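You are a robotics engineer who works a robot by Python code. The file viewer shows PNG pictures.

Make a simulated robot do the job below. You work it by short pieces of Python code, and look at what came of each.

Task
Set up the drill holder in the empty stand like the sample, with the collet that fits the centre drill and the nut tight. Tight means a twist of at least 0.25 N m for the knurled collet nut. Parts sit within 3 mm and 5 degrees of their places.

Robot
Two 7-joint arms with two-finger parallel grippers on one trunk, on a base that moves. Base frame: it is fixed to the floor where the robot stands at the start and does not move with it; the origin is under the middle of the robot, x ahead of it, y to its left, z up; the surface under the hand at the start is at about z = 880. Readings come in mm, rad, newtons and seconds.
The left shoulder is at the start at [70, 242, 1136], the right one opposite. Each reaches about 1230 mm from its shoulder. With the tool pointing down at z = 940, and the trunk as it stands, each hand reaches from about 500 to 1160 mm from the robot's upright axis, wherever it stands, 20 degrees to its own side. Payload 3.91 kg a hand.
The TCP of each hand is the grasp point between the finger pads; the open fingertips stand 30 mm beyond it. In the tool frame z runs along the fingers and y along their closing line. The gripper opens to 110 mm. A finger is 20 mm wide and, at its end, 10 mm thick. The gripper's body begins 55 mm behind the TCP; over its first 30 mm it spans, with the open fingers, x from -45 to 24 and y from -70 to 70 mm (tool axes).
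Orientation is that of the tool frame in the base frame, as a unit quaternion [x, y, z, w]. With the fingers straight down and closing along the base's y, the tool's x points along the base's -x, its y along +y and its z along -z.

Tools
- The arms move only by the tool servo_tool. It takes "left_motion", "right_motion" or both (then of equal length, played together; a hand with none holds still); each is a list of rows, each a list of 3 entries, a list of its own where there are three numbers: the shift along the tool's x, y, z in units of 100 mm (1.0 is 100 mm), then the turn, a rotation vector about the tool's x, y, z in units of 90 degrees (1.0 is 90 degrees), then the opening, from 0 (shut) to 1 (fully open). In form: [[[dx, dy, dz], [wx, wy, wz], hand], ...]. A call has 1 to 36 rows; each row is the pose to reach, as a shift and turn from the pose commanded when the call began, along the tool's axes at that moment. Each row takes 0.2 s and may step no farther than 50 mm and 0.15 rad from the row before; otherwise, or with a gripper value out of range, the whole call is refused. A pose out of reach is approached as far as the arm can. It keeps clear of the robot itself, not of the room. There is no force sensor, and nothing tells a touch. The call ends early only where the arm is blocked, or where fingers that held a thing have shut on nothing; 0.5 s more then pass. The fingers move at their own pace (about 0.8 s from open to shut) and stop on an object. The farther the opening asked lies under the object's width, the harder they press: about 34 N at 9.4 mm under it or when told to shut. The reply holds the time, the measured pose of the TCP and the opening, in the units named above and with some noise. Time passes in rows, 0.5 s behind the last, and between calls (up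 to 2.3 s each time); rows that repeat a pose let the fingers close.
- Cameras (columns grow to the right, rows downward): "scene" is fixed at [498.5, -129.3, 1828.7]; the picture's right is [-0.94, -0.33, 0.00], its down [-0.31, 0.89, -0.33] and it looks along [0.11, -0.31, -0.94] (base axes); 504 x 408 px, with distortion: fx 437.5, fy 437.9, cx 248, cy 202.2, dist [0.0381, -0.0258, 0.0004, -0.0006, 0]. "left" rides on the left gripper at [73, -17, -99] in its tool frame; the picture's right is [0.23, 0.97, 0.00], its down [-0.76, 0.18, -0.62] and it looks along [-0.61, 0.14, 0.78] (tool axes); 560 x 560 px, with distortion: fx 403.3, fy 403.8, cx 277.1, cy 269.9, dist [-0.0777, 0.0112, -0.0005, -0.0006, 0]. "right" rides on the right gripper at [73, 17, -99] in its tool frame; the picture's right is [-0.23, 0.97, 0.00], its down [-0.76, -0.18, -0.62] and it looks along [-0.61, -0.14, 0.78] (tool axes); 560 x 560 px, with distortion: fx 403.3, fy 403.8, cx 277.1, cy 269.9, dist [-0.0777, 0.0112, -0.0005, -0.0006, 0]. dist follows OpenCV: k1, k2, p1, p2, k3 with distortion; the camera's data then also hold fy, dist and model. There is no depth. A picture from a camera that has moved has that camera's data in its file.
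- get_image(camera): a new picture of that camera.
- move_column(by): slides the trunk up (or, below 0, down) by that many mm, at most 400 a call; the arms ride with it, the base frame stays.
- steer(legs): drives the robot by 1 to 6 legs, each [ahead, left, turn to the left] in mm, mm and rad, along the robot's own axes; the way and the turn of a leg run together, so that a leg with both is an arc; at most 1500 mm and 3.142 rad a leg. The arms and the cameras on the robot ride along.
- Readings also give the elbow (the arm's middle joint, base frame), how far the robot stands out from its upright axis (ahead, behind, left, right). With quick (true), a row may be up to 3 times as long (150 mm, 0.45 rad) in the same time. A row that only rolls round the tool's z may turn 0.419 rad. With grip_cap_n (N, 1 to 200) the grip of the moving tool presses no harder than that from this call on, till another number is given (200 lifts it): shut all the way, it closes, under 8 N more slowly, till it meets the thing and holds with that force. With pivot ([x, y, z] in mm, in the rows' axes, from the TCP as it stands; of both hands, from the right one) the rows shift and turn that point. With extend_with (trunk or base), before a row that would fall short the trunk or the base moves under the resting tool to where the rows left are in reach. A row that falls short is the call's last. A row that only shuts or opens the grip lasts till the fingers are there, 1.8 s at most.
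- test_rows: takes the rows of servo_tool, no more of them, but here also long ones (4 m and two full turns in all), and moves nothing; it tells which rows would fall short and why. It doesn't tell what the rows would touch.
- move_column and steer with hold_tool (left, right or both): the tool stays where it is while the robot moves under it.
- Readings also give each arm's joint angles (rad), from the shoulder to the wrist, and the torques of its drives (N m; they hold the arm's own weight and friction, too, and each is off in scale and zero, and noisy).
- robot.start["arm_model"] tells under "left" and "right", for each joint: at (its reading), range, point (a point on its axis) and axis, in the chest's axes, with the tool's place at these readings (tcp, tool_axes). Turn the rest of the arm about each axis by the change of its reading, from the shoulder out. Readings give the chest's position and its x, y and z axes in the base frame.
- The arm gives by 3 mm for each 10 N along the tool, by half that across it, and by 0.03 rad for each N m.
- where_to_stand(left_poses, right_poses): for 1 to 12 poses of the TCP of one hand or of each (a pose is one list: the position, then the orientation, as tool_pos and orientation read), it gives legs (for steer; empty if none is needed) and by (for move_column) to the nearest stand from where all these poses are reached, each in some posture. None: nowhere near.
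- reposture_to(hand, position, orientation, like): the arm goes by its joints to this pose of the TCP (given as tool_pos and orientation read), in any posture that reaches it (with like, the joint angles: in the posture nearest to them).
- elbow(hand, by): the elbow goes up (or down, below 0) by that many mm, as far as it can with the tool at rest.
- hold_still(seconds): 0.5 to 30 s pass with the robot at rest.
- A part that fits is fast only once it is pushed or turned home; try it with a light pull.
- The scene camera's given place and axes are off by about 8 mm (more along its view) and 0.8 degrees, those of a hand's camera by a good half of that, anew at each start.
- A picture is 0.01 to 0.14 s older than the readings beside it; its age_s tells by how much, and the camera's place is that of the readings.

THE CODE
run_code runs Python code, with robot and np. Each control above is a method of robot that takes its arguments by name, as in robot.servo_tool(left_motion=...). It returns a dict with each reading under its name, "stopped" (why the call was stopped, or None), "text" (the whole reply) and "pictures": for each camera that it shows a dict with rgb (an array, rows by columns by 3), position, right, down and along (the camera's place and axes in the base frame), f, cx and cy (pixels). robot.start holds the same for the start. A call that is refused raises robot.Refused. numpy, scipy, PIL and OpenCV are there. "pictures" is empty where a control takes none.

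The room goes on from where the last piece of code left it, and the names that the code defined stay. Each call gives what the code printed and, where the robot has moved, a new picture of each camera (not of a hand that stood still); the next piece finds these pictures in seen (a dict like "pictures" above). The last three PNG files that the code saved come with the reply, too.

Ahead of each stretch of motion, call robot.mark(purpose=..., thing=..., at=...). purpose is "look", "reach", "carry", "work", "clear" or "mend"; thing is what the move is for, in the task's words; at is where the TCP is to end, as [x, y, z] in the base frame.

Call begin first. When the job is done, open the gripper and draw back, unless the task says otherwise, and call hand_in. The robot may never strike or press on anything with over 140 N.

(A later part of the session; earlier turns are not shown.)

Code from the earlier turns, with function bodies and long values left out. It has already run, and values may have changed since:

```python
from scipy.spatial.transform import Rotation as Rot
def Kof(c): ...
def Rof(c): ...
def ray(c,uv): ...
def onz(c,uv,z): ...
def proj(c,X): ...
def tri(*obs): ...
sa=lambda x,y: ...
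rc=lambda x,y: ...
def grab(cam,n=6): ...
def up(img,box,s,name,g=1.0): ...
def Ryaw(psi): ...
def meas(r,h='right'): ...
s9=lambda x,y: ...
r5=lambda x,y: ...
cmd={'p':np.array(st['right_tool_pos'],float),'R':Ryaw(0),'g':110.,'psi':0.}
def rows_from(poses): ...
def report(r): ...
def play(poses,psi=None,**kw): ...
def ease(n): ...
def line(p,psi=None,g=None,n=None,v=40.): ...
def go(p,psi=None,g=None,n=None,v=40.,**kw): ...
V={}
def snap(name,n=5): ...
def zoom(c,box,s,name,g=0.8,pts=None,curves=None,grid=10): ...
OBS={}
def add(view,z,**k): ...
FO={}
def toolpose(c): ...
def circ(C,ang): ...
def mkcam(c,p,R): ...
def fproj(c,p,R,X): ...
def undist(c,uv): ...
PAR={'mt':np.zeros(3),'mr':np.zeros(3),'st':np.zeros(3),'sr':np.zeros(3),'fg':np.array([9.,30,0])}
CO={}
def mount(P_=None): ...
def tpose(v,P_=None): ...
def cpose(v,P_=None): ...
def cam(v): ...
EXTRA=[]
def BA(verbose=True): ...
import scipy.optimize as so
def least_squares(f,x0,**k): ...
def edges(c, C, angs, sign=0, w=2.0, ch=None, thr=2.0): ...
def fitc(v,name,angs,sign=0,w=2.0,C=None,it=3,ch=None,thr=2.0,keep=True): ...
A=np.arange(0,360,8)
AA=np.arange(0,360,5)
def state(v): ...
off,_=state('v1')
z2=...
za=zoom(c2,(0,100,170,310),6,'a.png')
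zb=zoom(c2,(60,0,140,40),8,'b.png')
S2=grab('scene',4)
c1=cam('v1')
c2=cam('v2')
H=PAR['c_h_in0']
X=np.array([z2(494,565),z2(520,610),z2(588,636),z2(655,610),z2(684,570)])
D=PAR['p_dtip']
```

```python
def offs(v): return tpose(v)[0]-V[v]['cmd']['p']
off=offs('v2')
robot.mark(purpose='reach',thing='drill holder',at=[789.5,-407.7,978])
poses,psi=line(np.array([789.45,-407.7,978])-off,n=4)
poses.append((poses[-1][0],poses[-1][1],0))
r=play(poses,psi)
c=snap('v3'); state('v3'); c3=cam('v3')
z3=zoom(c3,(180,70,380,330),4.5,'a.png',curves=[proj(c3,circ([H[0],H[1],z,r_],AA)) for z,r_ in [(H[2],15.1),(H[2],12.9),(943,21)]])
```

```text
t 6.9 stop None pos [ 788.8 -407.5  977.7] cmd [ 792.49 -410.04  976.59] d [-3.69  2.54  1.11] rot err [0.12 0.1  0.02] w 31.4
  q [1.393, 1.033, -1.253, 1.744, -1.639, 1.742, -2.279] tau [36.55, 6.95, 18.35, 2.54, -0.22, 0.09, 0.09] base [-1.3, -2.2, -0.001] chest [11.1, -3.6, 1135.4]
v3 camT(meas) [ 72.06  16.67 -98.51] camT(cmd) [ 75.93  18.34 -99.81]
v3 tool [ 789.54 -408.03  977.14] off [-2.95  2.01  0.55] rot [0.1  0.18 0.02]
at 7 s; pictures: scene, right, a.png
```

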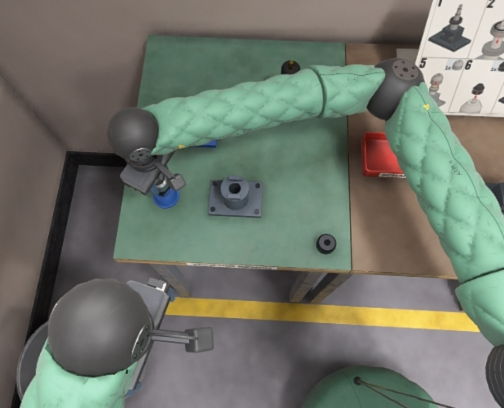

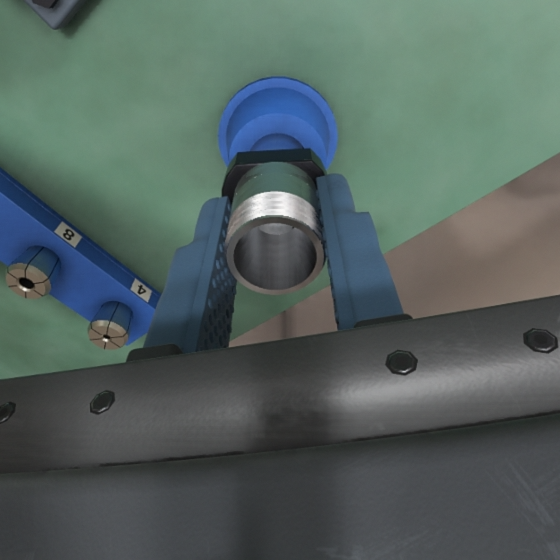

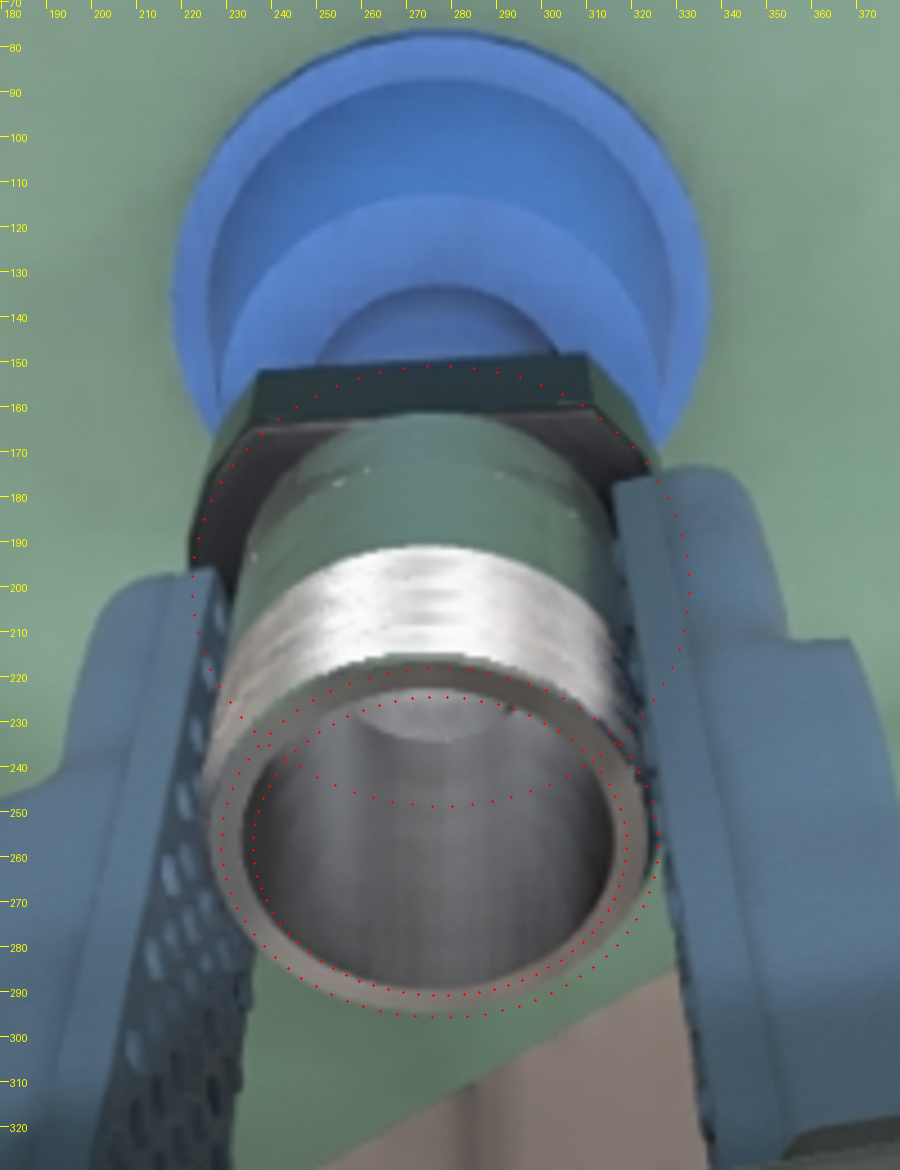

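```python
FO[('v3',1,1)]=z3(612,482); FO[('v3',-1,1)]=z3(213,566)
za=zoom(c3,(0,200,170,360),7,'a.png'); zb=zoom(c3,(20,0,100,40),8,'b.png')
for v in ('v3','v2','v1'):
    fitc(v,'cupbase',np.arange(100,275,5),0,C=[789.4,-407.7,880,26.3],w=3,ch=[.3,.3,.4])
    fitc(v,'cuptop',np.arange(130,240,5),-1,C=[789.4,-407.7,907,21.5],w=3,thr=1)
zoom(c3,(180,70,380,200),5,'c.png',curves=[CO[('v3','cupbase')],CO[('v3','cuptop')]])
```

```text
v3 cupbase [ 788.69 -407.62  880.     26.25] n 33 / 35 rms 0.06
v3 cuptop [ 791.63 -404.34  907.     26.51] n 10 / 22 rms 0.136
v2 cupbase [ 789.41 -407.46  880.     26.13] n 33 / 35 rms 0.053
v2 cuptop [ 789.12 -407.41  907.     22.09] n 22 / 22 rms 0.061
v1 cupbase [ 789.61 -407.8   880.     26.01] n 34 / 35 rms 0.043
v1 cuptop [ 789.12 -407.72  907.     22.19] n 22 / 22 rms 0.067
at 7 s; pictures: a.png, b.png, c.png
```

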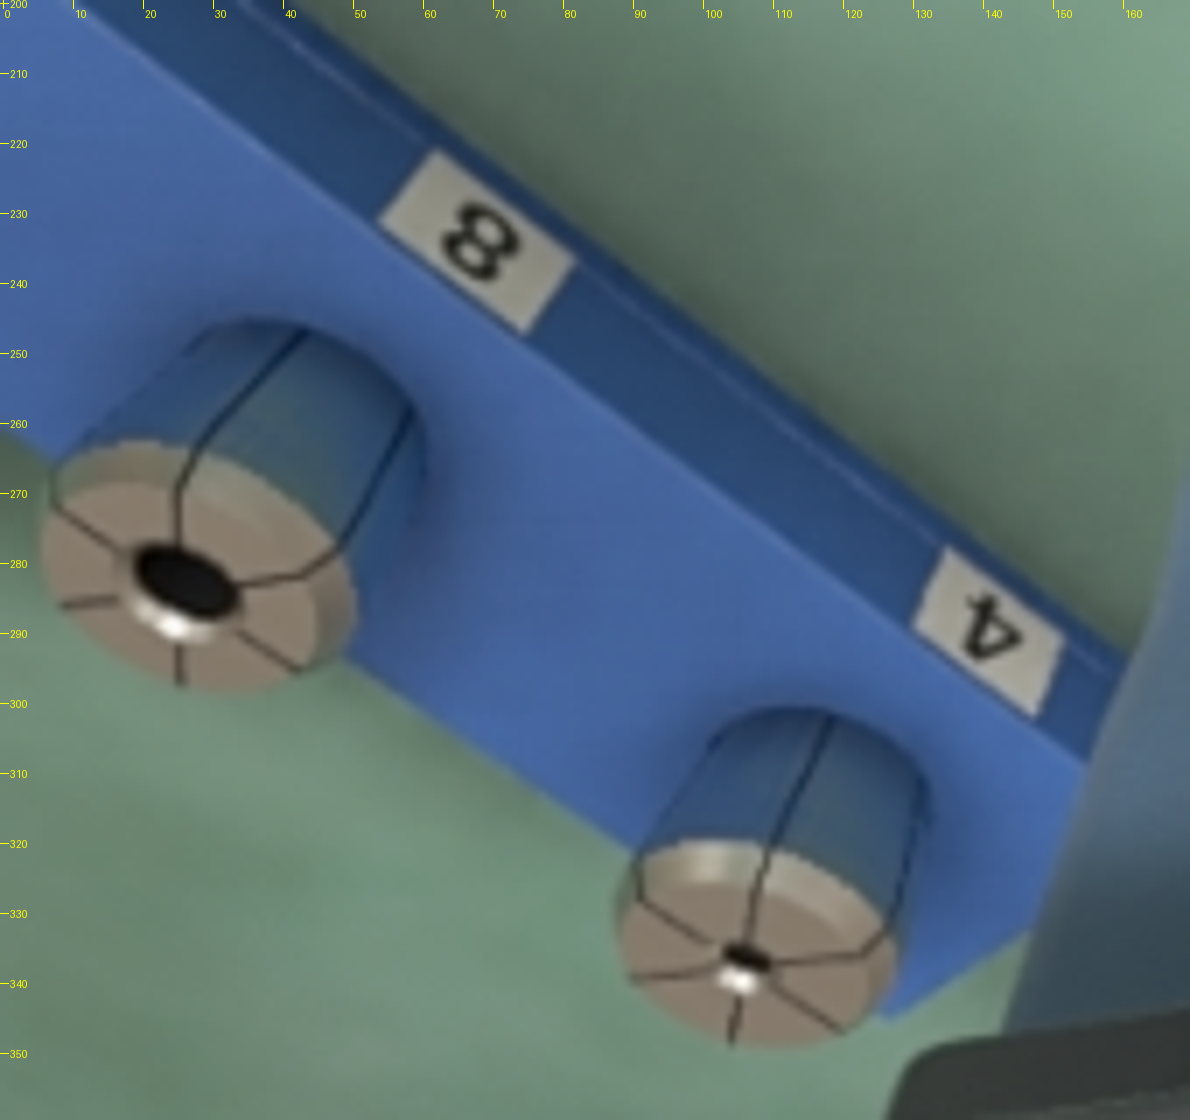

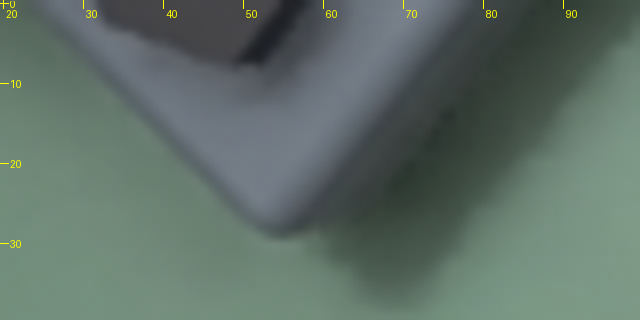

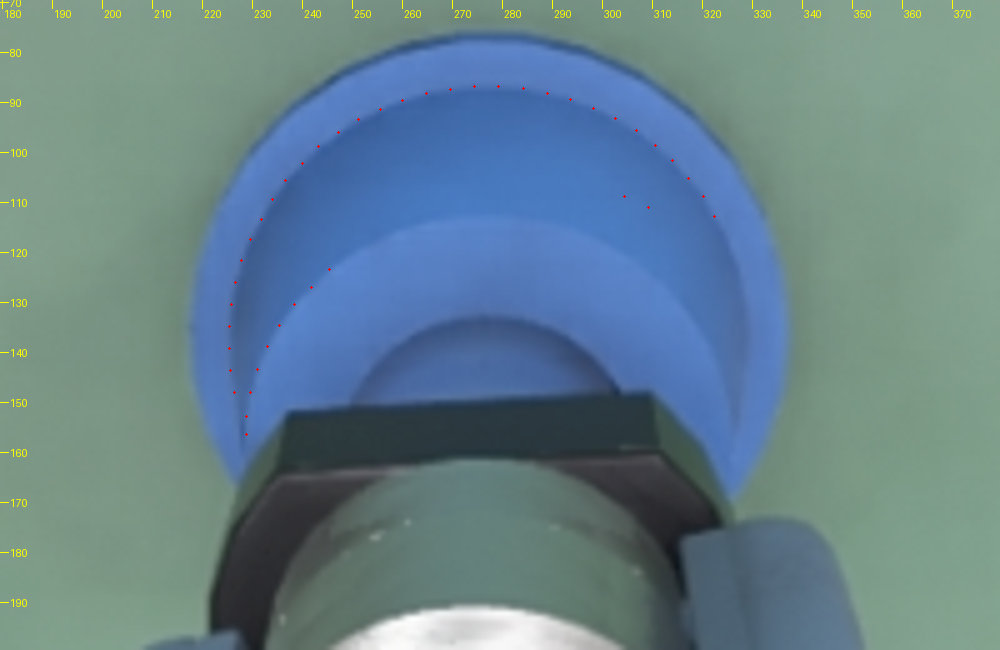

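```python
fitc('v3','cuptop',np.arange(130,240,5),-1,C=[788.6,-407.6,907,22.2],w=2,thr=1)
add('v3',za,lab8=(477,241),lab4=(989,632),col8=(178,594),col4=(742,970)); add('v3',zb,plC=(277,245))
BA(1)
def curve(ctrl,psi=None,g=None,n=None,v=42.,turn=(0.0,1.0),gspan=(0,0),rad=40.):
    # polyline with rounded corners, eased in time
    Pn=[cmd['p']]+[np.array(x,float) for x in ctrl]; pts=[Pn[0]]
    for i in range(1,len(Pn)-1):
        a,b,c_=Pn[i-1],Pn[i],Pn[i+1]; la,lc=np.linalg.norm(a-b),np.linalg.norm(c_-b); rr=rad[i-1] if np.ndim(rad) else rad
        s=b+(a-b)/la*min(rr,la*(1 if i==1 else .5)); e=b+(c_-b)/lc*min(rr,lc*(1 if i==len(Pn)-2 else .5))
        pts+=[(1-t)**2*s+2*t*(1-t)*b+t*t*e for t in np.linspace(0,1,15)]
    pts=np.array(pts+[Pn[-1]]); L=np.r_[0,np.cumsum(np.linalg.norm(np.diff(pts,axis=0),axis=1))]
    psi=cmd['psi'] if psi is None else psi; g=cmd['g'] if g is None else g
    def prof(n):
        k=min(2,n/4); t=(np.arange(n)+.5); w=np.minimum(1,np.minimum(t,n-t)/k); return np.cumsum(w)/w.sum()
    for m in ([n] if n else range(3,37)):
        s=prof(m); u=np.clip((s-turn[0])/(turn[1]-turn[0]),0,1); ps=cmd['psi']+u*(psi-cmd['psi'])
        if np.max(np.diff(np.r_[0,s]))*L[-1]<=v and np.max(np.abs(np.diff(np.r_[cmd['psi'],ps])))<=8.5: break
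    X=np.stack([np.interp(s*L[-1],L,pts[:,k]) for k in range(3)],1)
    return [(x,Ryaw(a),g if si>=gspan[0] else cmd['g']) for x,a,si in zip(X,ps,s)],psi
c3=cam('v3'); tp,tR=tpose('v3')
Ct=fitc('v3','tmp',A,0,C=[789.2,-408.4,PAR['c_h_in0'][2],12.9],keep=False)
print('top in tool',tR.T@(Ct[:3]-tp), 'cup axis in tool',tR.T@(PAR['c_cupbase'][:3]-tp),tR.T@(PAR['c_cuptop'][:3]-tp))
a,b=onz(c3,z3(250,431),943.3),onz(c3,z3(594,407),943.3); print('flat dir',np.degrees(np.arctan2(*(b-a)[1::-1])))
Hs=PAR['c_hole']; off=np.array([-2.3,1.3,0.3])
robot.mark(purpose='carry',thing='drill holder',at=[float(Hs[0]),float(Hs[1]),990])
T=np.array([Hs[0],Hs[1],0])-off
poses,psi=curve([cmd['p']+[0,0,100],T+[0,0,1080],T+[0,0,1056]],psi=-64.9,turn=(0.17,0.95),rad=[50,22])
for p_,R_,g_ in poses: print(p_)
r=play(poses,psi)
c=snap('v4'); state('v4'); c4=cam('v4')
z4=zoom(c4,(170,20,390,310),4,'a.png',curves=[proj(c4,circ(PAR['c_hole'],AA)),proj(c4,circ(PAR['c_stop'],AA))])
```

```text
v3 cuptop [ 788.16 -407.4   907.     21.97] n 22 / 22 rms 0.041
mt [ 1.73  0.61 -2.71] +- [0.5  0.34 1.11]
mr [ 0.21 -0.23 -0.21] +- [0.13 0.11 0.09]
st [-3.51 -5.64 -5.86] +- [3.35 3.38 3.28]
sr [-0.32 -0.25 -0.82] +- [0.23 0.21 0.14]
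fg [ 9.69 30.2   0.62] +- [0.16 0.93 0.2 ]
c_cupbase [ 788.31 -407.24  881.93   26.  ] +- [0.64 0.42 1.5  0.15]
c_cuptop [ 788.46 -407.31  907.34   22.06] +- [0.67 0.39 1.44 0.24]
c_h_in0 [ 788.35 -407.39  979.54   12.82] +- [0.71 0.34 1.45 0.08]
c_h_out0 [ 788.36 -407.42  979.55   15.02] +- [0.71 0.34 1.45 0.12]
c_hole [ 634.44 -450.65  945.76   12.78] +- [0.51 0.39 1.27 0.06]
c_stop [ 634.44 -450.65  946.86   29.99] +- [0.51 0.39 1.26 0.09]
cost 39.83498811103523 big {('v1', 1, -1): [0.7, -1.6], ('v0', -1, -1): [-0.4, 1.1], ('v2', -1, -1): [-0.1, 1.0]}
v3 tmp [ 788.23 -407.91  979.54   12.82] n 43 / 45 rms 0.045
top in tool [ 1.69 -0.17 -2.28] cup axis in tool [ 1.46  0.39 95.33] [ 1.37  0.37 69.92]
flat dir 71.38655593826584
[ 792.49 -410.04  983.76]
[ 792.49 -410.04 1005.29]
[ 792.19 -410.13 1033.99]
[ 783.34 -412.51 1060.79]
[ 760.2  -418.73 1075.5 ]
[ 732.64 -426.15 1077.78]
[ 704.92 -433.61 1078.34]
[ 677.2  -441.07 1078.89]
[ 649.56 -448.5  1078.33]
[ 637.1  -451.86 1062.86]
[ 636.74 -451.95 1055.7 ]
t 8.8 stop stopped in row 7 (right hand): the held thing left the tool; the commanded pose is now the measured one pos [ 709.7 -429.3 1079.3] cmd [ 636.74 -451.95 1055.7 ] d [72.96 22.65 23.6 ] rot err [ 0.32  0.07 22.23] w 0.0
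  q [1.492, 1.148, -1.194, 1.89, -1.51, 1.866, -1.653] tau [32.1, 3.58, 17.72, 1.17, 0.04, -0.11, 0.09] base [-1.3, -2.2, -0.001] chest [11.1, -3.3, 1132.6]
time: 8.8
left_tool_pos: [632.4, -116.0, 1209.6]
left_orientation: [-0.001, 1.0, 0.002, -0.001]
left_gripper_width: 110.1
left_joint angles: [1.754, 0.286, -1.251, 1.796, 1.829, -1.883, 1.58]
left_joint torques: [33.21, 0.54, 13.2, -2.85, -0.19, 0.59, -0.03]
left_elbow: [589.3, 358.4, 1242.4]
right_tool_pos: [709.7, -429.3, 1079.3]
right_orientation: [0.364, 0.932, 0.002, -0.002]
right_gripper_width: 0.0
right_joint angles: [1.492, 1.148, -1.194, 1.89, -1.51, 1.866, -1.653]
right_joint torques: [32.1, 3.58, 17.72, 1.17, 0.04, -0.11, 0.09]
right_elbow: [322.6, -722.3, 1127.6]
right joints allow a turn about the tool's z of: [4.538, -1.222]
trunk travel left (down, up): [-579.0, 361.0]
robot x, y, heading: [-1.3, -2.2, -0.001]
stands out: [774.0, 270.0, 436.0, 817.0]
chest position: [11.1, -3.3, 1132.6]
chest axes: [[1.0, 0.0001, -0.0097], [-0.0001, 1.0, 0.0036], [0.0097, -0.0036, 0.9999]]
stopped in row 7 (right hand): the held thing left the tool; the commanded pose is now the measured one
v4 camT(meas) [ 72.33  16.17 -98.19] camT(cmd) [  62.08   63.27 -122.2 ]
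v4 tool [ 709.76 -430.52 1078.64] off [73.01 21.43 22.94] rot [ 0.22 -0.   22.21]
at 9 s; pictures: scene, right, a.png
```

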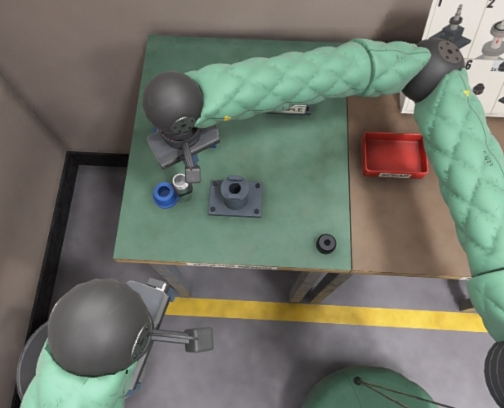

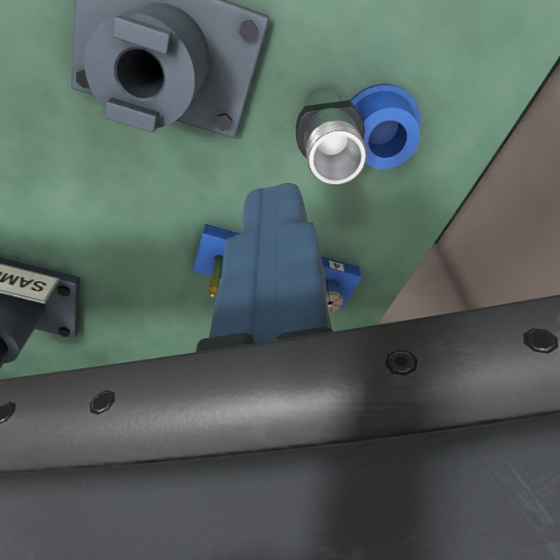

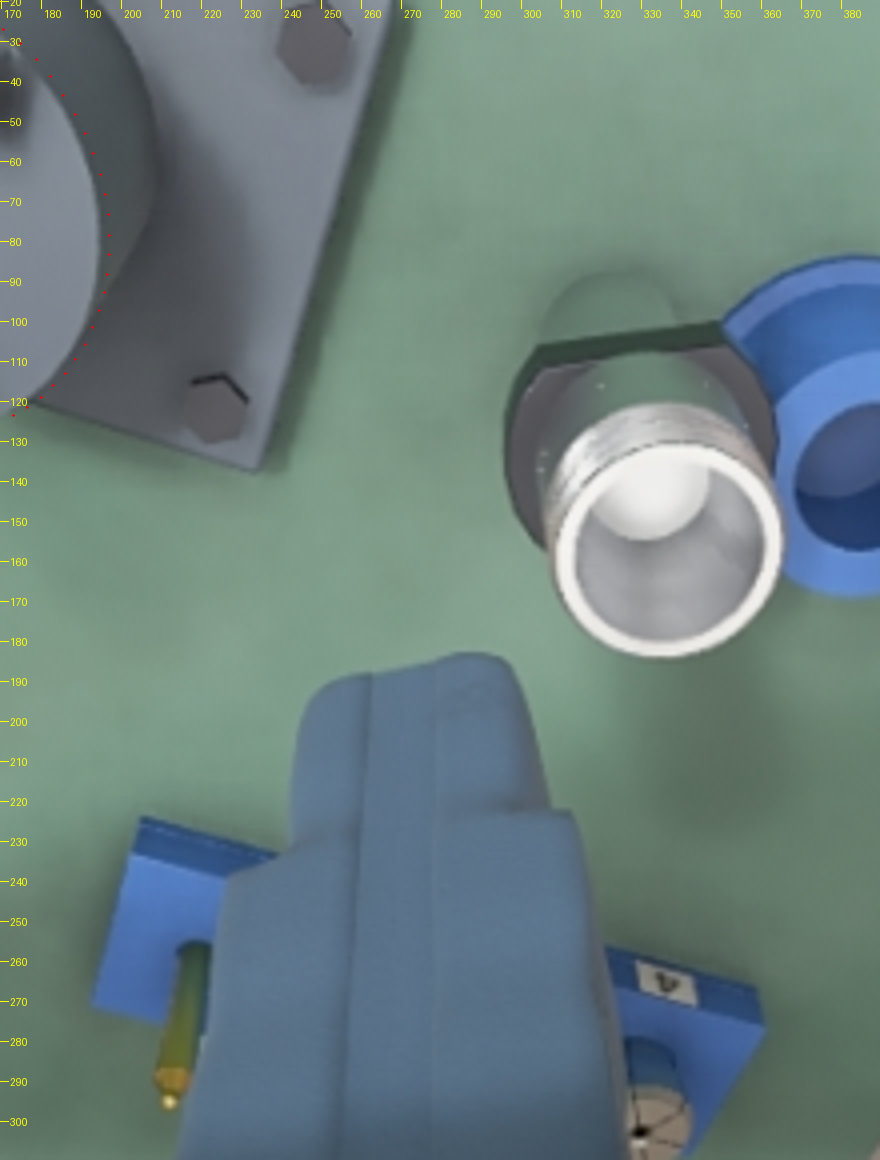

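```python
tp,tR=toolpose(V['v4']); cmd['p']=tp.copy(); cmd['R']=Rot.from_matrix(tR); cmd['psi']=float((cmd['R']*Ryaw(0).inv()).as_rotvec(degrees=True)[2]); V['v4']['cmd']=dict(cmd); print(cmd)
V['s4']=grab('scene',6)
za=zoom(c4,(60,0,280,150),6,'a.png'); zb=zoom(c4,(185,215,375,320),7,'b.png'); zc=zoom(V['s4'],(140,155,220,225),12,'c.png')
fitc('v4','hole',A,1,C=np.array(PAR['c_hole'])+[-1,0,0,0],w=3)
print(onz(c4,(336.5,157),978))
```

```text
{'p': array([ 709.76, -430.52, 1078.64]), 'R': Rotation.from_matrix(array([[-0.74,  0.68, -0.  ],
                            [ 0.68,  0.74,  0.  ],
                            [ 0.  ,  0.  , -1.  ]])), 'g': 0, 'psi': -42.69069156722662}
v4 hole [ 633.   -451.26  945.76   12.8 ] n 44 / 45 rms 0.054
[ 740.68 -419.98  978.  ]
at 9 s; pictures: a.png, b.png, c.png
```

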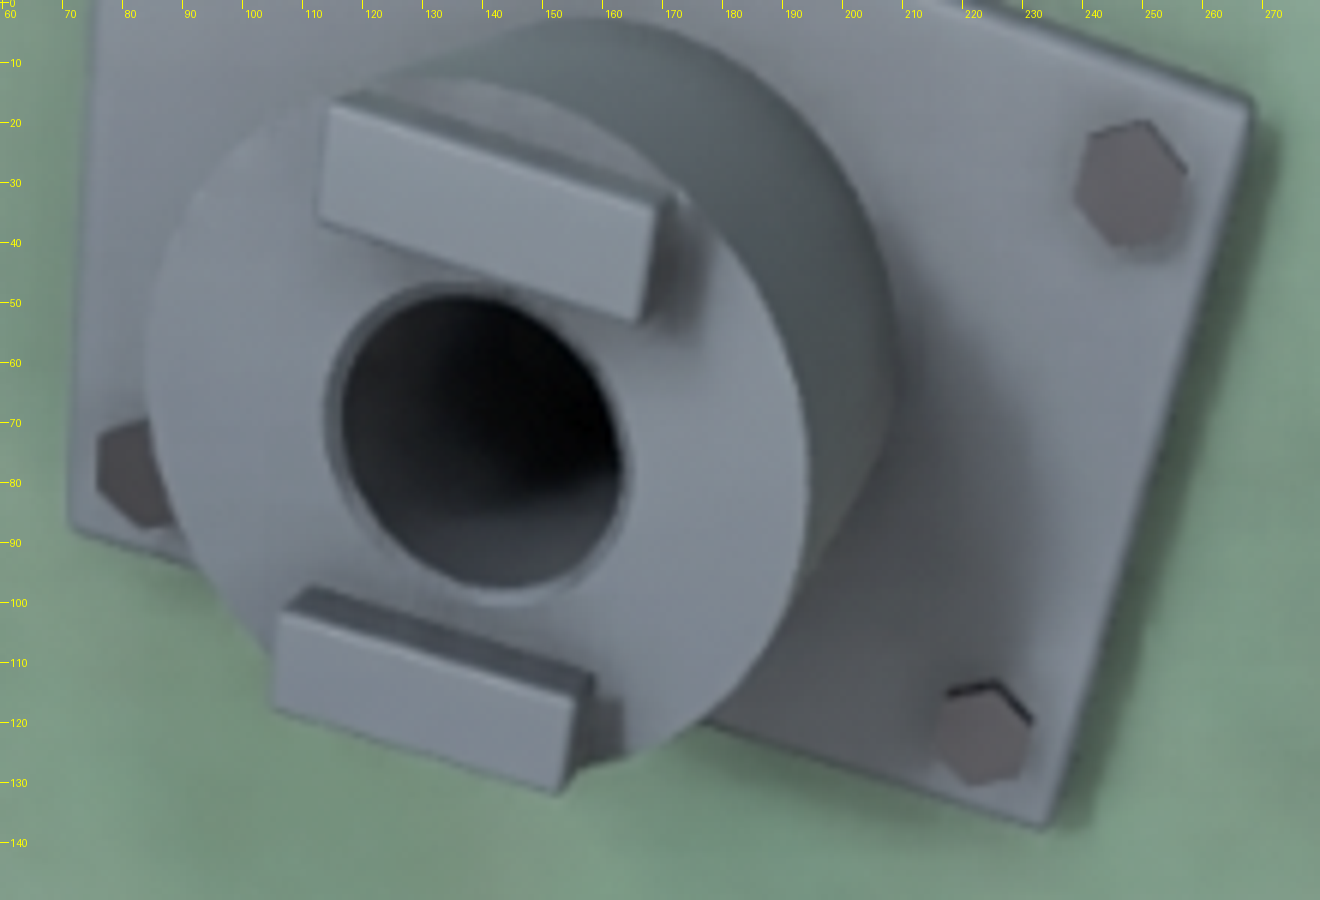

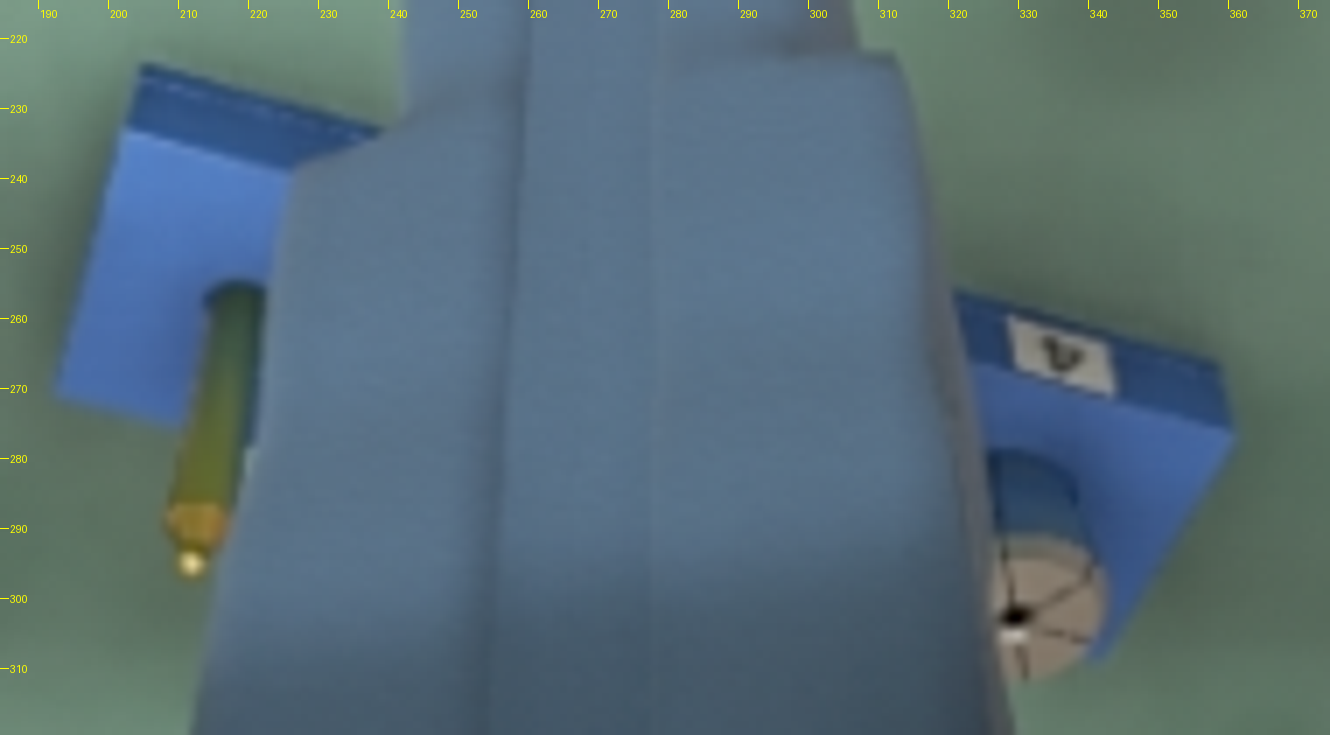

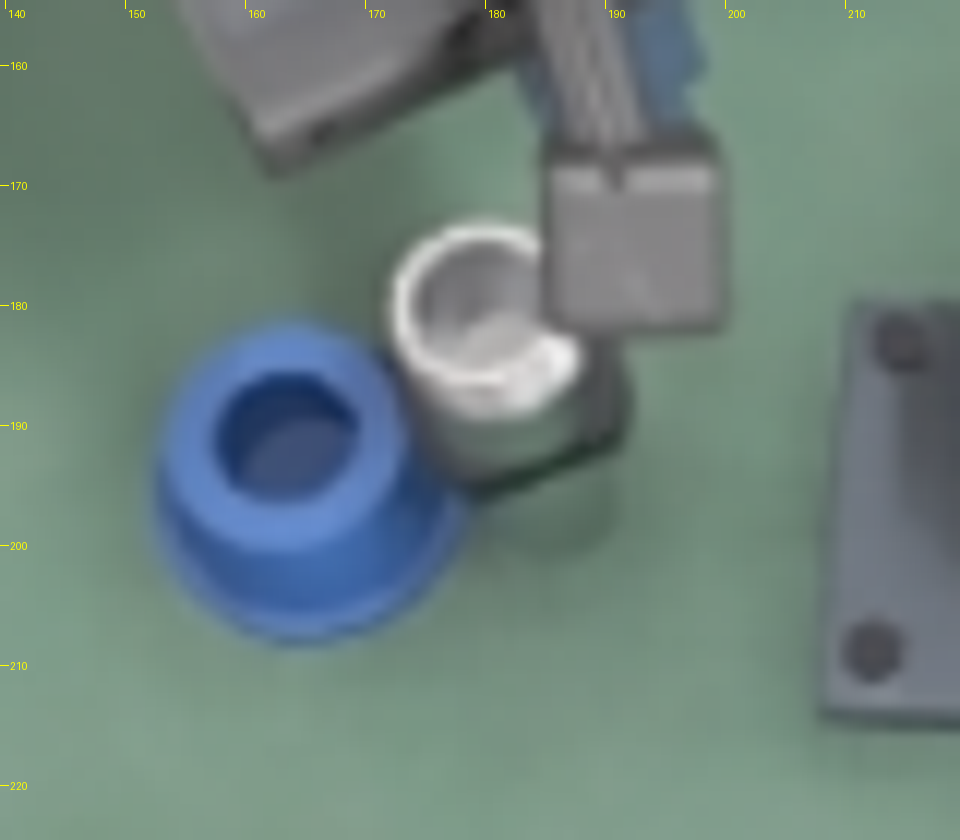

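```python
add('v4',za,Bom=(330,101),Bop=(659,210),Bip=(640,322),Bim=(318,217),Aim=(279,607),Aip=(579,699),Aop=(559,796),Aom=(269,708),boltC=(983,739),boltD=(1130,187),plC=(1046,829),plD=(1254,106),plA=(68,528))
add('v4',zb,rk2=(123,128),rk2b=(141,63),rk1=(52,394),rk3=(1237,434),lab4=(1060,356),dtip=(191,567),col4=(1015,626))
fitc('v4','stop',np.arange(-25,60,5),-1,C=np.array(PAR['c_stop'])+[-1.4,-.6,0,0])
fitc('v4','cupbase',np.arange(90,150,4),0,C=PAR['c_cupbase'],w=3,ch=[.3,.3,.4],it=1)
BA(1)
for v in ('v0','v1','v2','v3','v4'): print(v,PAR['e_'+v])
c4=cam('v4')
for z in (974,977,980):
    fitc('v4','tmp',A,1,C=[*onz(c4,(336.5,157),z)[:2],z,12.8],keep=False,w=3)
print(tri((c4,(336.6,156.6)),(cam('s4'),zc(483,303))))
for z in (941,943): a,b=onz(c4,z4(533,368),z),onz(c4,z4(728,343),z); print('flat',a,b,np.degrees(np.arctan2(*(b-a)[1::-1])))
zoom(c4,(280,75,430,195),8,'a.png',curves=[CO[('v4','cupbase')],proj(c4,circ(PAR['c_cuptop'],AA))])
```

```text
v4 stop [ 633.11 -451.22  946.86   29.89] n 17 / 17 rms 0.057
v4 cupbase [ 786.74 -407.27  881.93   25.48] n 15 / 15 rms 0.068
mt [ 1.99  0.51 -3.23] +- [0.46 0.29 1.08]
mr [ 0.13 -0.2  -0.2 ] +- [0.1  0.1  0.08]
st [-4.03 -6.37 -5.32] +- [3.22 3.27 3.25]
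sr [-0.28 -0.24 -0.81] +- [0.22 0.2  0.14]
fg [ 9.75 30.3   0.77] +- [0.16 0.93 0.19]
c_cupbase [ 787.79 -407.03  882.14   26.02] +- [0.55 0.38 1.41 0.12]
c_cuptop [ 787.97 -407.15  907.55   22.09] +- [0.6  0.35 1.37 0.23]
c_h_in0 [ 787.91 -407.31  979.83   12.83] +- [0.63 0.32 1.37 0.08]
c_h_out0 [ 787.92 -407.33  979.84   15.04] +- [0.63 0.32 1.38 0.12]
c_hole [ 633.74 -450.46  946.53   12.76] +- [0.41 0.35 1.18 0.05]
c_stop [ 633.73 -450.46  947.71   29.95] +- [0.41 0.34 1.17 0.08]
cost 53.40512625929486 big {('v1', 1, -1): [0.7, -1.6], ('v0', -1, -1): [-0.2, 1.3], ('v2', -1, -1): [-0.1, 1.2]}
v0 [ 0.14 -0.15 -0.03 -0.02  0.02  0.04]
v1 [-0.31  0.18  0.8   0.03  0.01 -0.07]
v2 [-0.62 -0.18 -0.72 -0.04  0.03 -0.01]
v3 [ 0.14  0.03  0.12 -0.01 -0.04 -0.01]
v4 [ 0.66  0.14 -0.15  0.02 -0.06  0.02]
v4 tmp [ 743.45 -420.97  974.     12.92] n 41 / 45 rms 0.054
v4 tmp [ 742.34 -420.18  977.     12.73] n 41 / 45 rms 0.052
v4 tmp [ 741.23 -419.4   980.     12.55] n 40 / 45 rms 0.045
(array([ 742.92, -420.53,  975.2 ]), [0.72, 0.72])
flat [ 720.9  -418.46  941.  ] [ 742.04 -399.35  941.  ] 42.10649587083926
flat [ 720.46 -418.03  943.  ] [ 741.42 -399.08  943.  ] 42.10649587083935
at 9 s; pictures: a.png
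```

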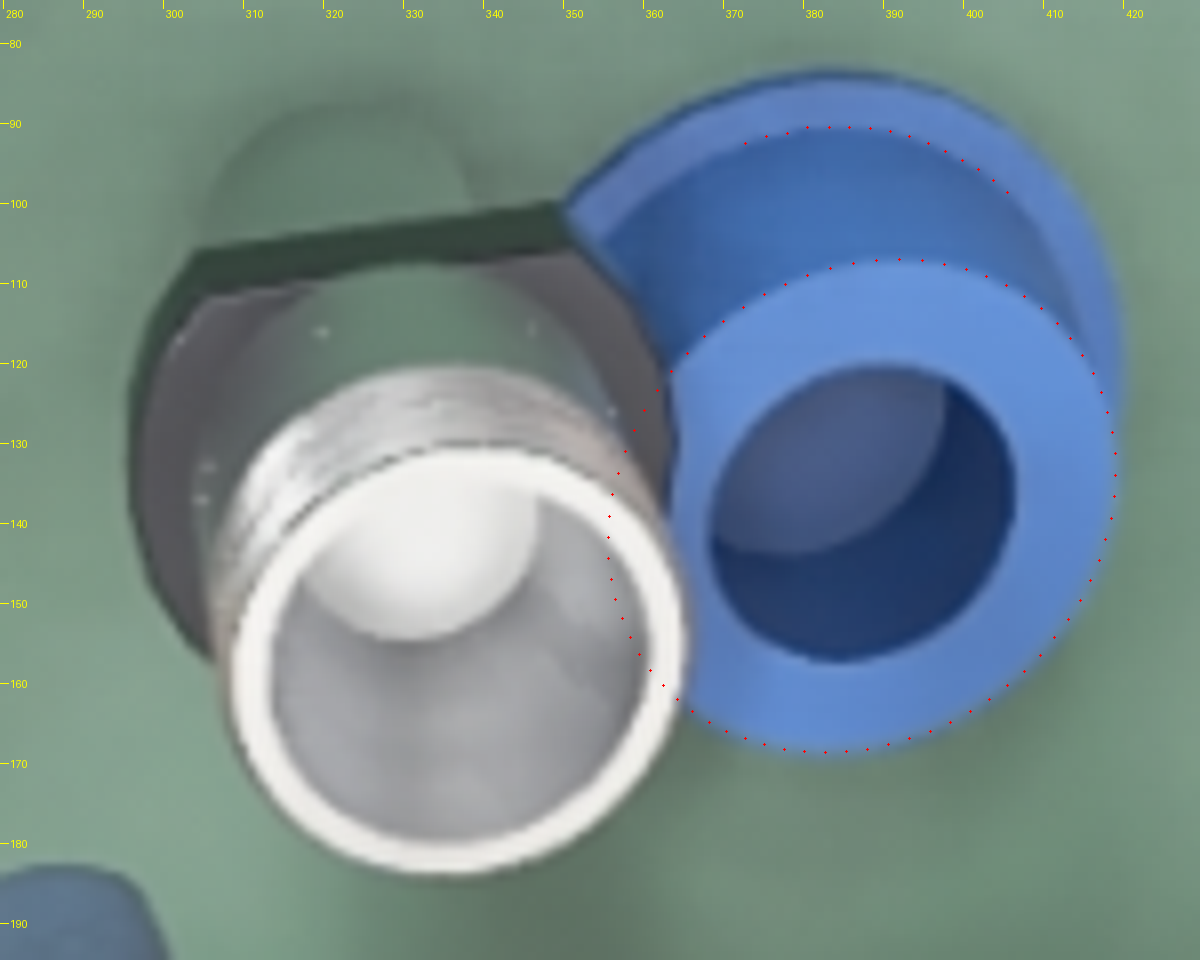

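```python
off=offs('v4'); print(off)
robot.mark(purpose='mend',thing='drill holder',at=[742.9,-420.6,973])
T=np.array([742.9,-420.6,0])-off
poses,psi=curve([T+[0,0,1030],T+[0,0,973]],psi=-42,g=56,n=8,rad=25)
r=play(poses,psi)
c=snap('v5'); state('v5'); c5=cam('v5'); tp,tR=tpose('v5')
for z in (974.5,975.5,976.5):
    Ct=fitc('v5','tmp',A,0,C=[742.9,-420.6,z,12.83],keep=False,w=4); print('top in tool',tR.T@(Ct[:3]-tp))
z5=zoom(c5,(160,70,400,330),4.5,'a.png',curves=[fitc.last])
```

```text
[ 0.66  0.14 -0.15]
t 10.7 stop None pos [ 742.4 -421.   973.4] cmd [ 742.24 -420.74  973.15] d [ 0.16 -0.26  0.25] rot err [ 0.02  0.36 -0.09] w 56.3
  q [1.368, 1.115, -1.241, 1.85, -1.621, 1.735, -1.689] tau [34.31, 7.33, 18.66, 2.96, -0.11, -0.2, 0.11] base [-1.3, -2.2, -0.001] chest [11.0, -3.5, 1132.6]
v5 camT(meas) [ 72.02  15.84 -99.31] camT(cmd) [ 71.22  16.27 -99.85]
v5 tool [ 742.68 -422.44  973.81] off [ 0.44 -1.7   0.65] rot [ 0.03  0.21 -0.02]
v5 tmp [ 742.59 -420.68  974.5    13.42] n 22 / 45 rms 0.204
top in tool [ 1.25  1.25 -0.69]
v5 tmp [ 743.12 -420.98  975.5    13.61] n 17 / 45 rms 0.261
top in tool [ 0.66  1.37 -1.69]
v5 tmp [ 742.25 -421.99  976.5    12.9 ] n 42 / 45 rms 0.049
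top in tool [ 0.63  0.04 -2.69]
at 11 s; pictures: scene, right, a.png
```

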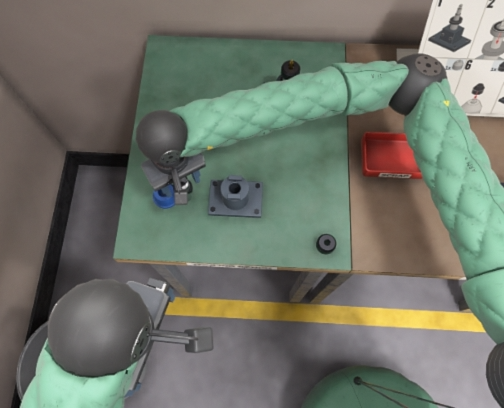

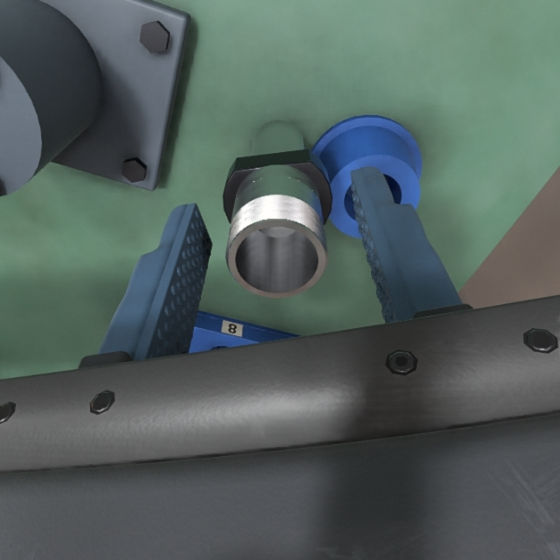

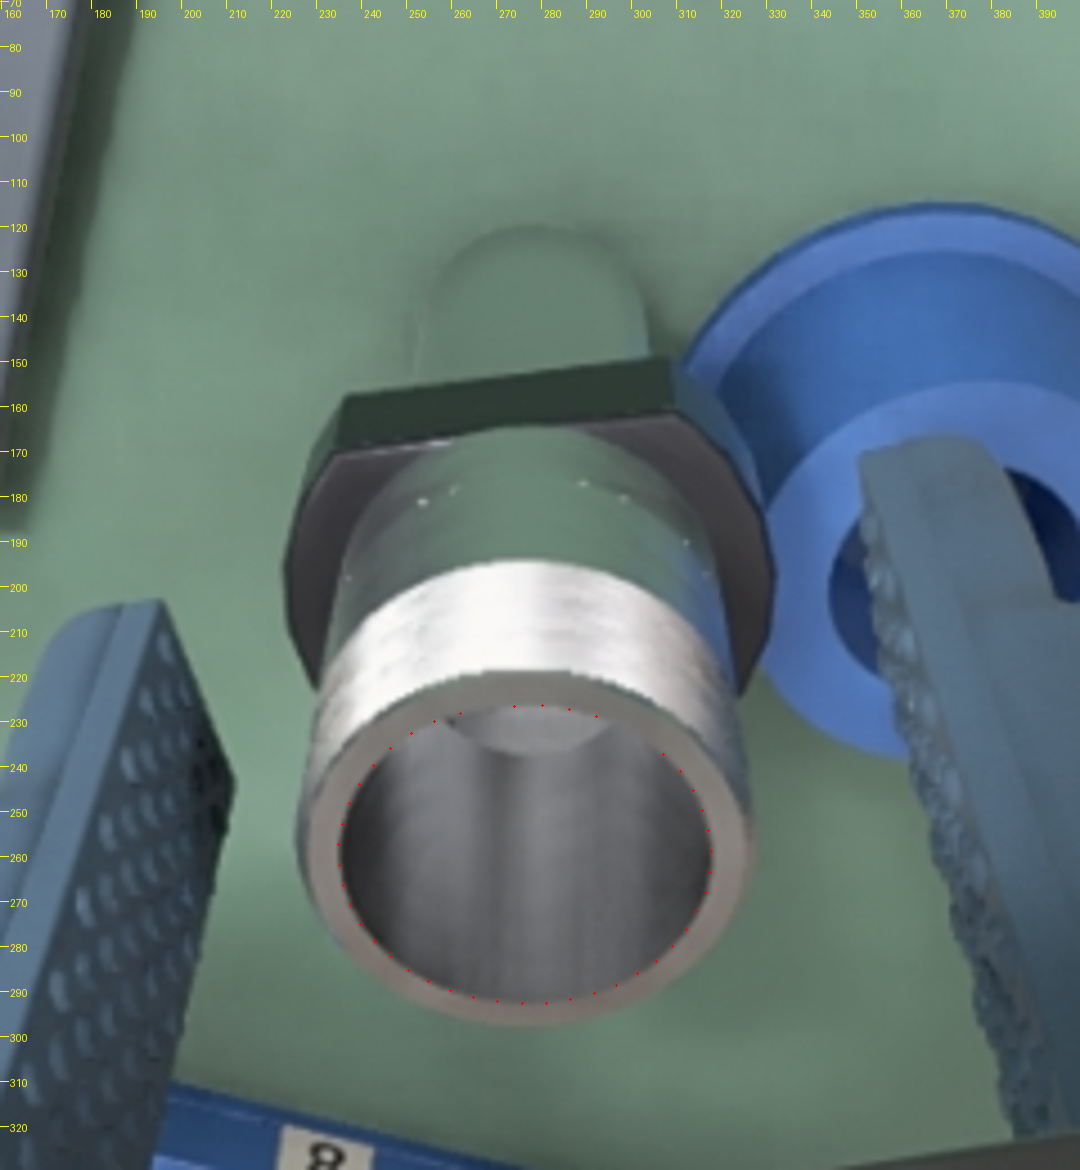

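```python
def toolcam(v):
    t,M=mount(); F=np.diag([-1.,1,-1])  # 'hand frame': tool frame flipped so z is up (x ahead, y left)
    return mkcam(V[v],F@t,F@M)
def fith(v,C,angs,sign=0,w=3.0,fix='r',it=4,ch=None,thr=2.0):
    # circle in the hand frame (origin TCP, z up, x away from the camera)
    c=toolcam(v); C=np.array(C,float); fr=[0,1,2] if fix=='r' else [0,1,3]
    for i in range(it):
        e=edges(c,C,angs,sign,w if i==0 else min(w,2),ch,thr); d=undist(c,e)@Rof(c).T; o=c['position']
        def f(x):
            D=C.copy();D[fr]=x; X=o+d*((D[2]-o[2])/d[:,2])[:,None]; return np.hypot(X[:,0]-D[0],X[:,1]-D[1])-D[3]
        s=so.least_squares(f,C[fr],loss='soft_l1',f_scale=.08); C[fr]=s.x
    ok=np.abs(s.fun)<0.25; fith.last=e[ok]; print(v,'hand circle',C,'n',ok.sum(),'/',len(angs),'rms',round(float(s.fun[ok].std()),3)); return C
h5=fith('v5',[-.7,0,3,12.83],A,1)
robot.mark(purpose='mend',thing='drill holder',at=[742.9,-420.6,990])
p0=cmd['p'].copy();Rr=cmd['R']
r=play([(p0,Rr,0),(p0,Rr,0),(p0+[0,0,4],Rr,0),(p0+[0,0,12],Rr,0),(p0+[0,0,17],Rr,0)])
c=snap('v6'); state('v6'); h6=fith('v6',h5,A,1)
z6=zoom(toolcam('v6'),(160,70,400,330),4.5,'a.png',curves=[fith.last])
```

```text
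v5 hand circle [-0.94  0.13  3.16 12.83] n 37 / 45 rms 0.053
t 12.6 stop None pos [ 741.7 -421.1  992. ] cmd [ 742.24 -420.74  990.15] d [-0.54 -0.36  1.85] rot err [ 0.02 -0.25  0.06] w 31.6
  q [1.384, 1.114, -1.229, 1.855, -1.613, 1.754, -1.684] tau [35.67, 6.56, 20.21, 2.28, -0.01, -0.19, 0.07] base [-1.3, -2.2, -0.001] chest [11.3, -3.6, 1132.6]
v6 camT(meas) [ 73.88  17.03 -96.77] camT(cmd) [ 74.35  16.01 -98.45]
v6 tool [ 740.63 -420.78  989.75] off [-1.61 -0.04 -0.4 ] rot [-0.06 -0.12 -0.14]
v6 hand circle [ 0.16 -0.18  2.52 12.83] n 39 / 45 rms 0.059
at 13 s; pictures: scene, right, a.png
```

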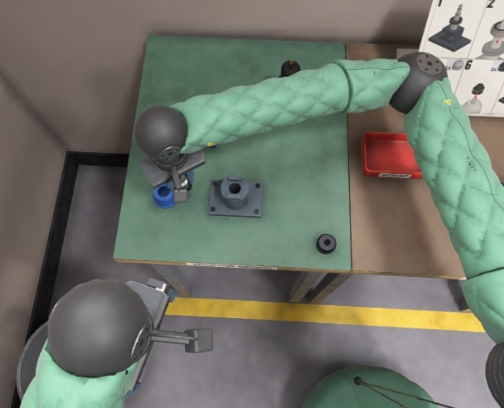

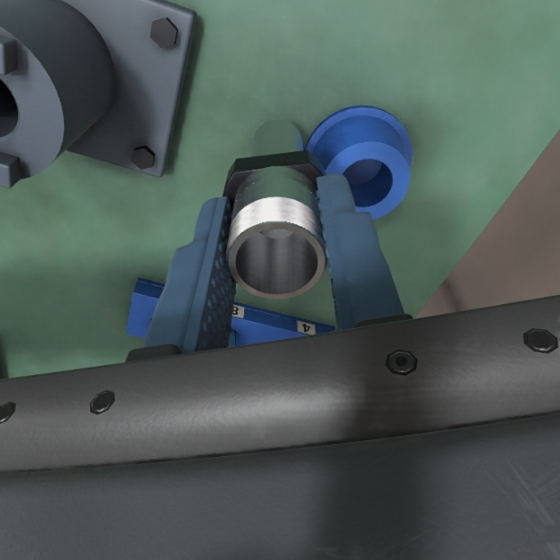

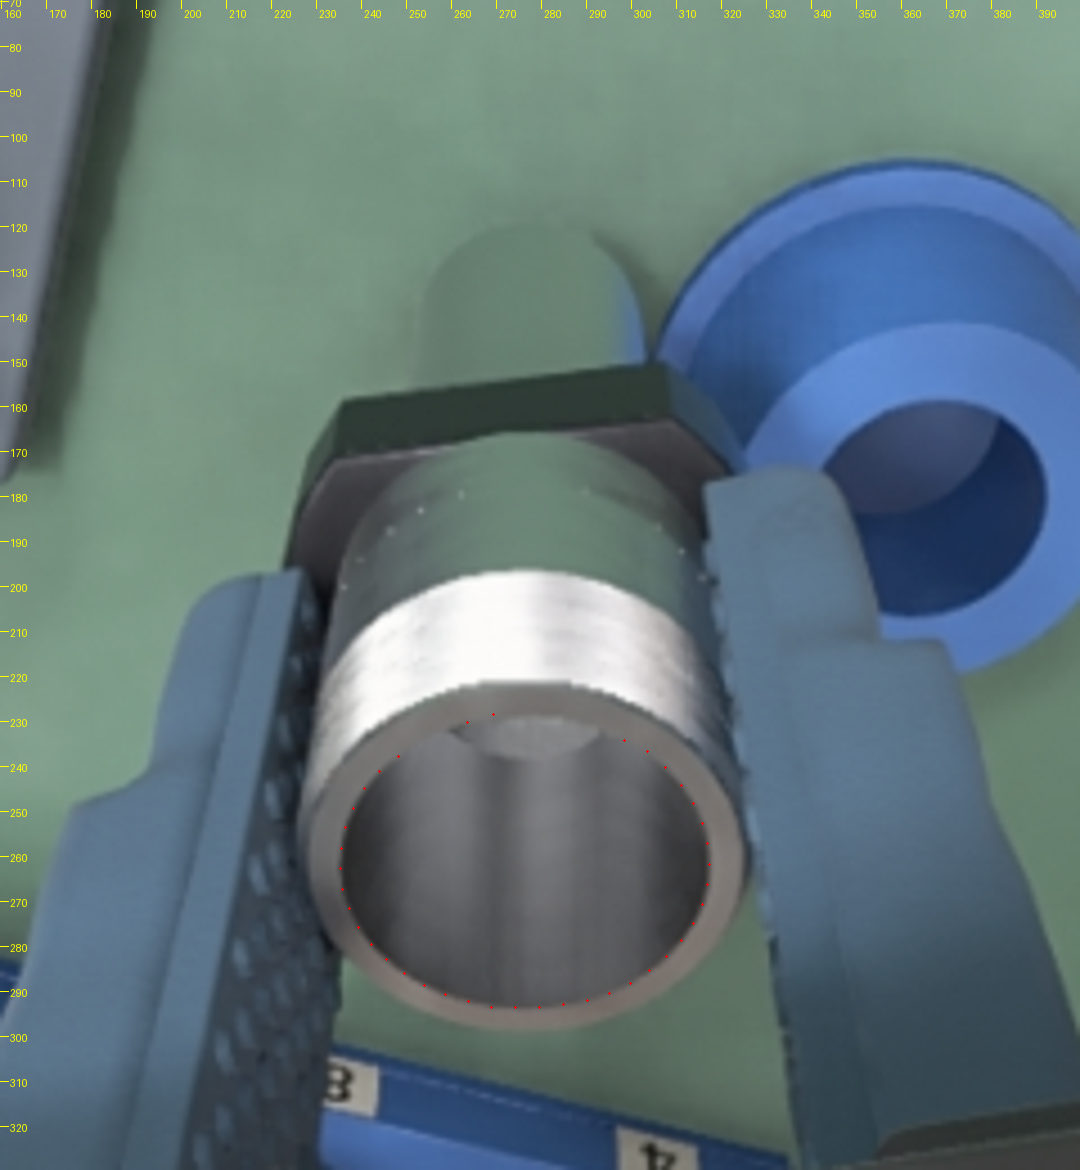

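```python
tc=toolcam('v6'); a,b=onz(tc,z6(332,461),-33),onz(tc,z6(672,420),-33); fd=np.degrees(np.arctan2(*(b-a)[1::-1])); print(a,b,fd)
a,b=onz(tc,z6(343,402),-43),onz(tc,z6(664,360),-43); print(a,b,np.degrees(np.arctan2(*(b-a)[1::-1])))
for n1,n2 in [('Aim','Aip'),('Bim','Bip'),('plA','plC'),('plB','plD'),('boltA','boltC')]: d=PAR['p_'+n2]-PAR['p_'+n1]; print(n1,np.degrees(np.arctan2(d[1],d[0])))
Hs=PAR['c_hole']; off=np.array([0,-0.2,0.3]); T=np.array([Hs[0],Hs[1],0])-off
robot.mark(purpose='carry',thing='drill holder',at=[float(Hs[0]),float(Hs[1]),991])
poses,psi=curve([[*cmd['p'][:2],1070],T+[0,0,1070],T+[0,0,1049]],psi=15.65-(fd-0.2),turn=(0.05,0.9),rad=[35,14],v=24)
print(len(poses),psi)
r=play(poses,psi)
c=snap('v7'); state('v7'); h7=fith('v7',h6,A,1); c7=cam('v7')
z7=zoom(c7,(190,50,370,200),6.5,'a.png',curves=[proj(c7,circ(PAR['c_hole'],AA)),proj(c7,circ(PAR['c_stop'],AA))])
```

```text
[-17.1  -12.19 -33.  ] [-14.45  15.05 -33.  ] 84.45352401602338
[-17.78 -11.93 -43.  ] [-15.37  15.17 -43.  ] 84.91922631672341
Aim 15.36735165459423
Bim 16.196238565788484
plA 15.62651903201802
plB 15.799504934379863
boltA 15.618307578268313
11 -68.60352401602337
t 15.3 stop None pos [ 633.6 -450.1 1049.1] cmd [ 633.74 -450.26 1048.7 ] d [-0.14  0.16  0.4 ] rot err [ 0.19 -0.13  0.11] w 31.6
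  q [1.428, 1.299, -1.173, 2.063, -1.489, 1.81, -1.18] tau [27.72, 5.43, 18.8, 0.34, -0.04, -0.24, 0.1] base [-1.3, -2.2, -0.001] chest [10.6, -4.9, 1131.9]
v7 camT(meas) [ 72.79  17.21 -99.08] camT(cmd) [ 72.8   16.67 -99.7 ]
v7 tool [ 633.85 -450.5  1049.39] off [ 0.12 -0.24  0.69] rot [ 0.02 -0.07  0.18]
v7 hand circle [ 0.28 -0.21  2.36 12.83] n 43 / 45 rms 0.043
at 15 s; pictures: scene, right, a.png
```

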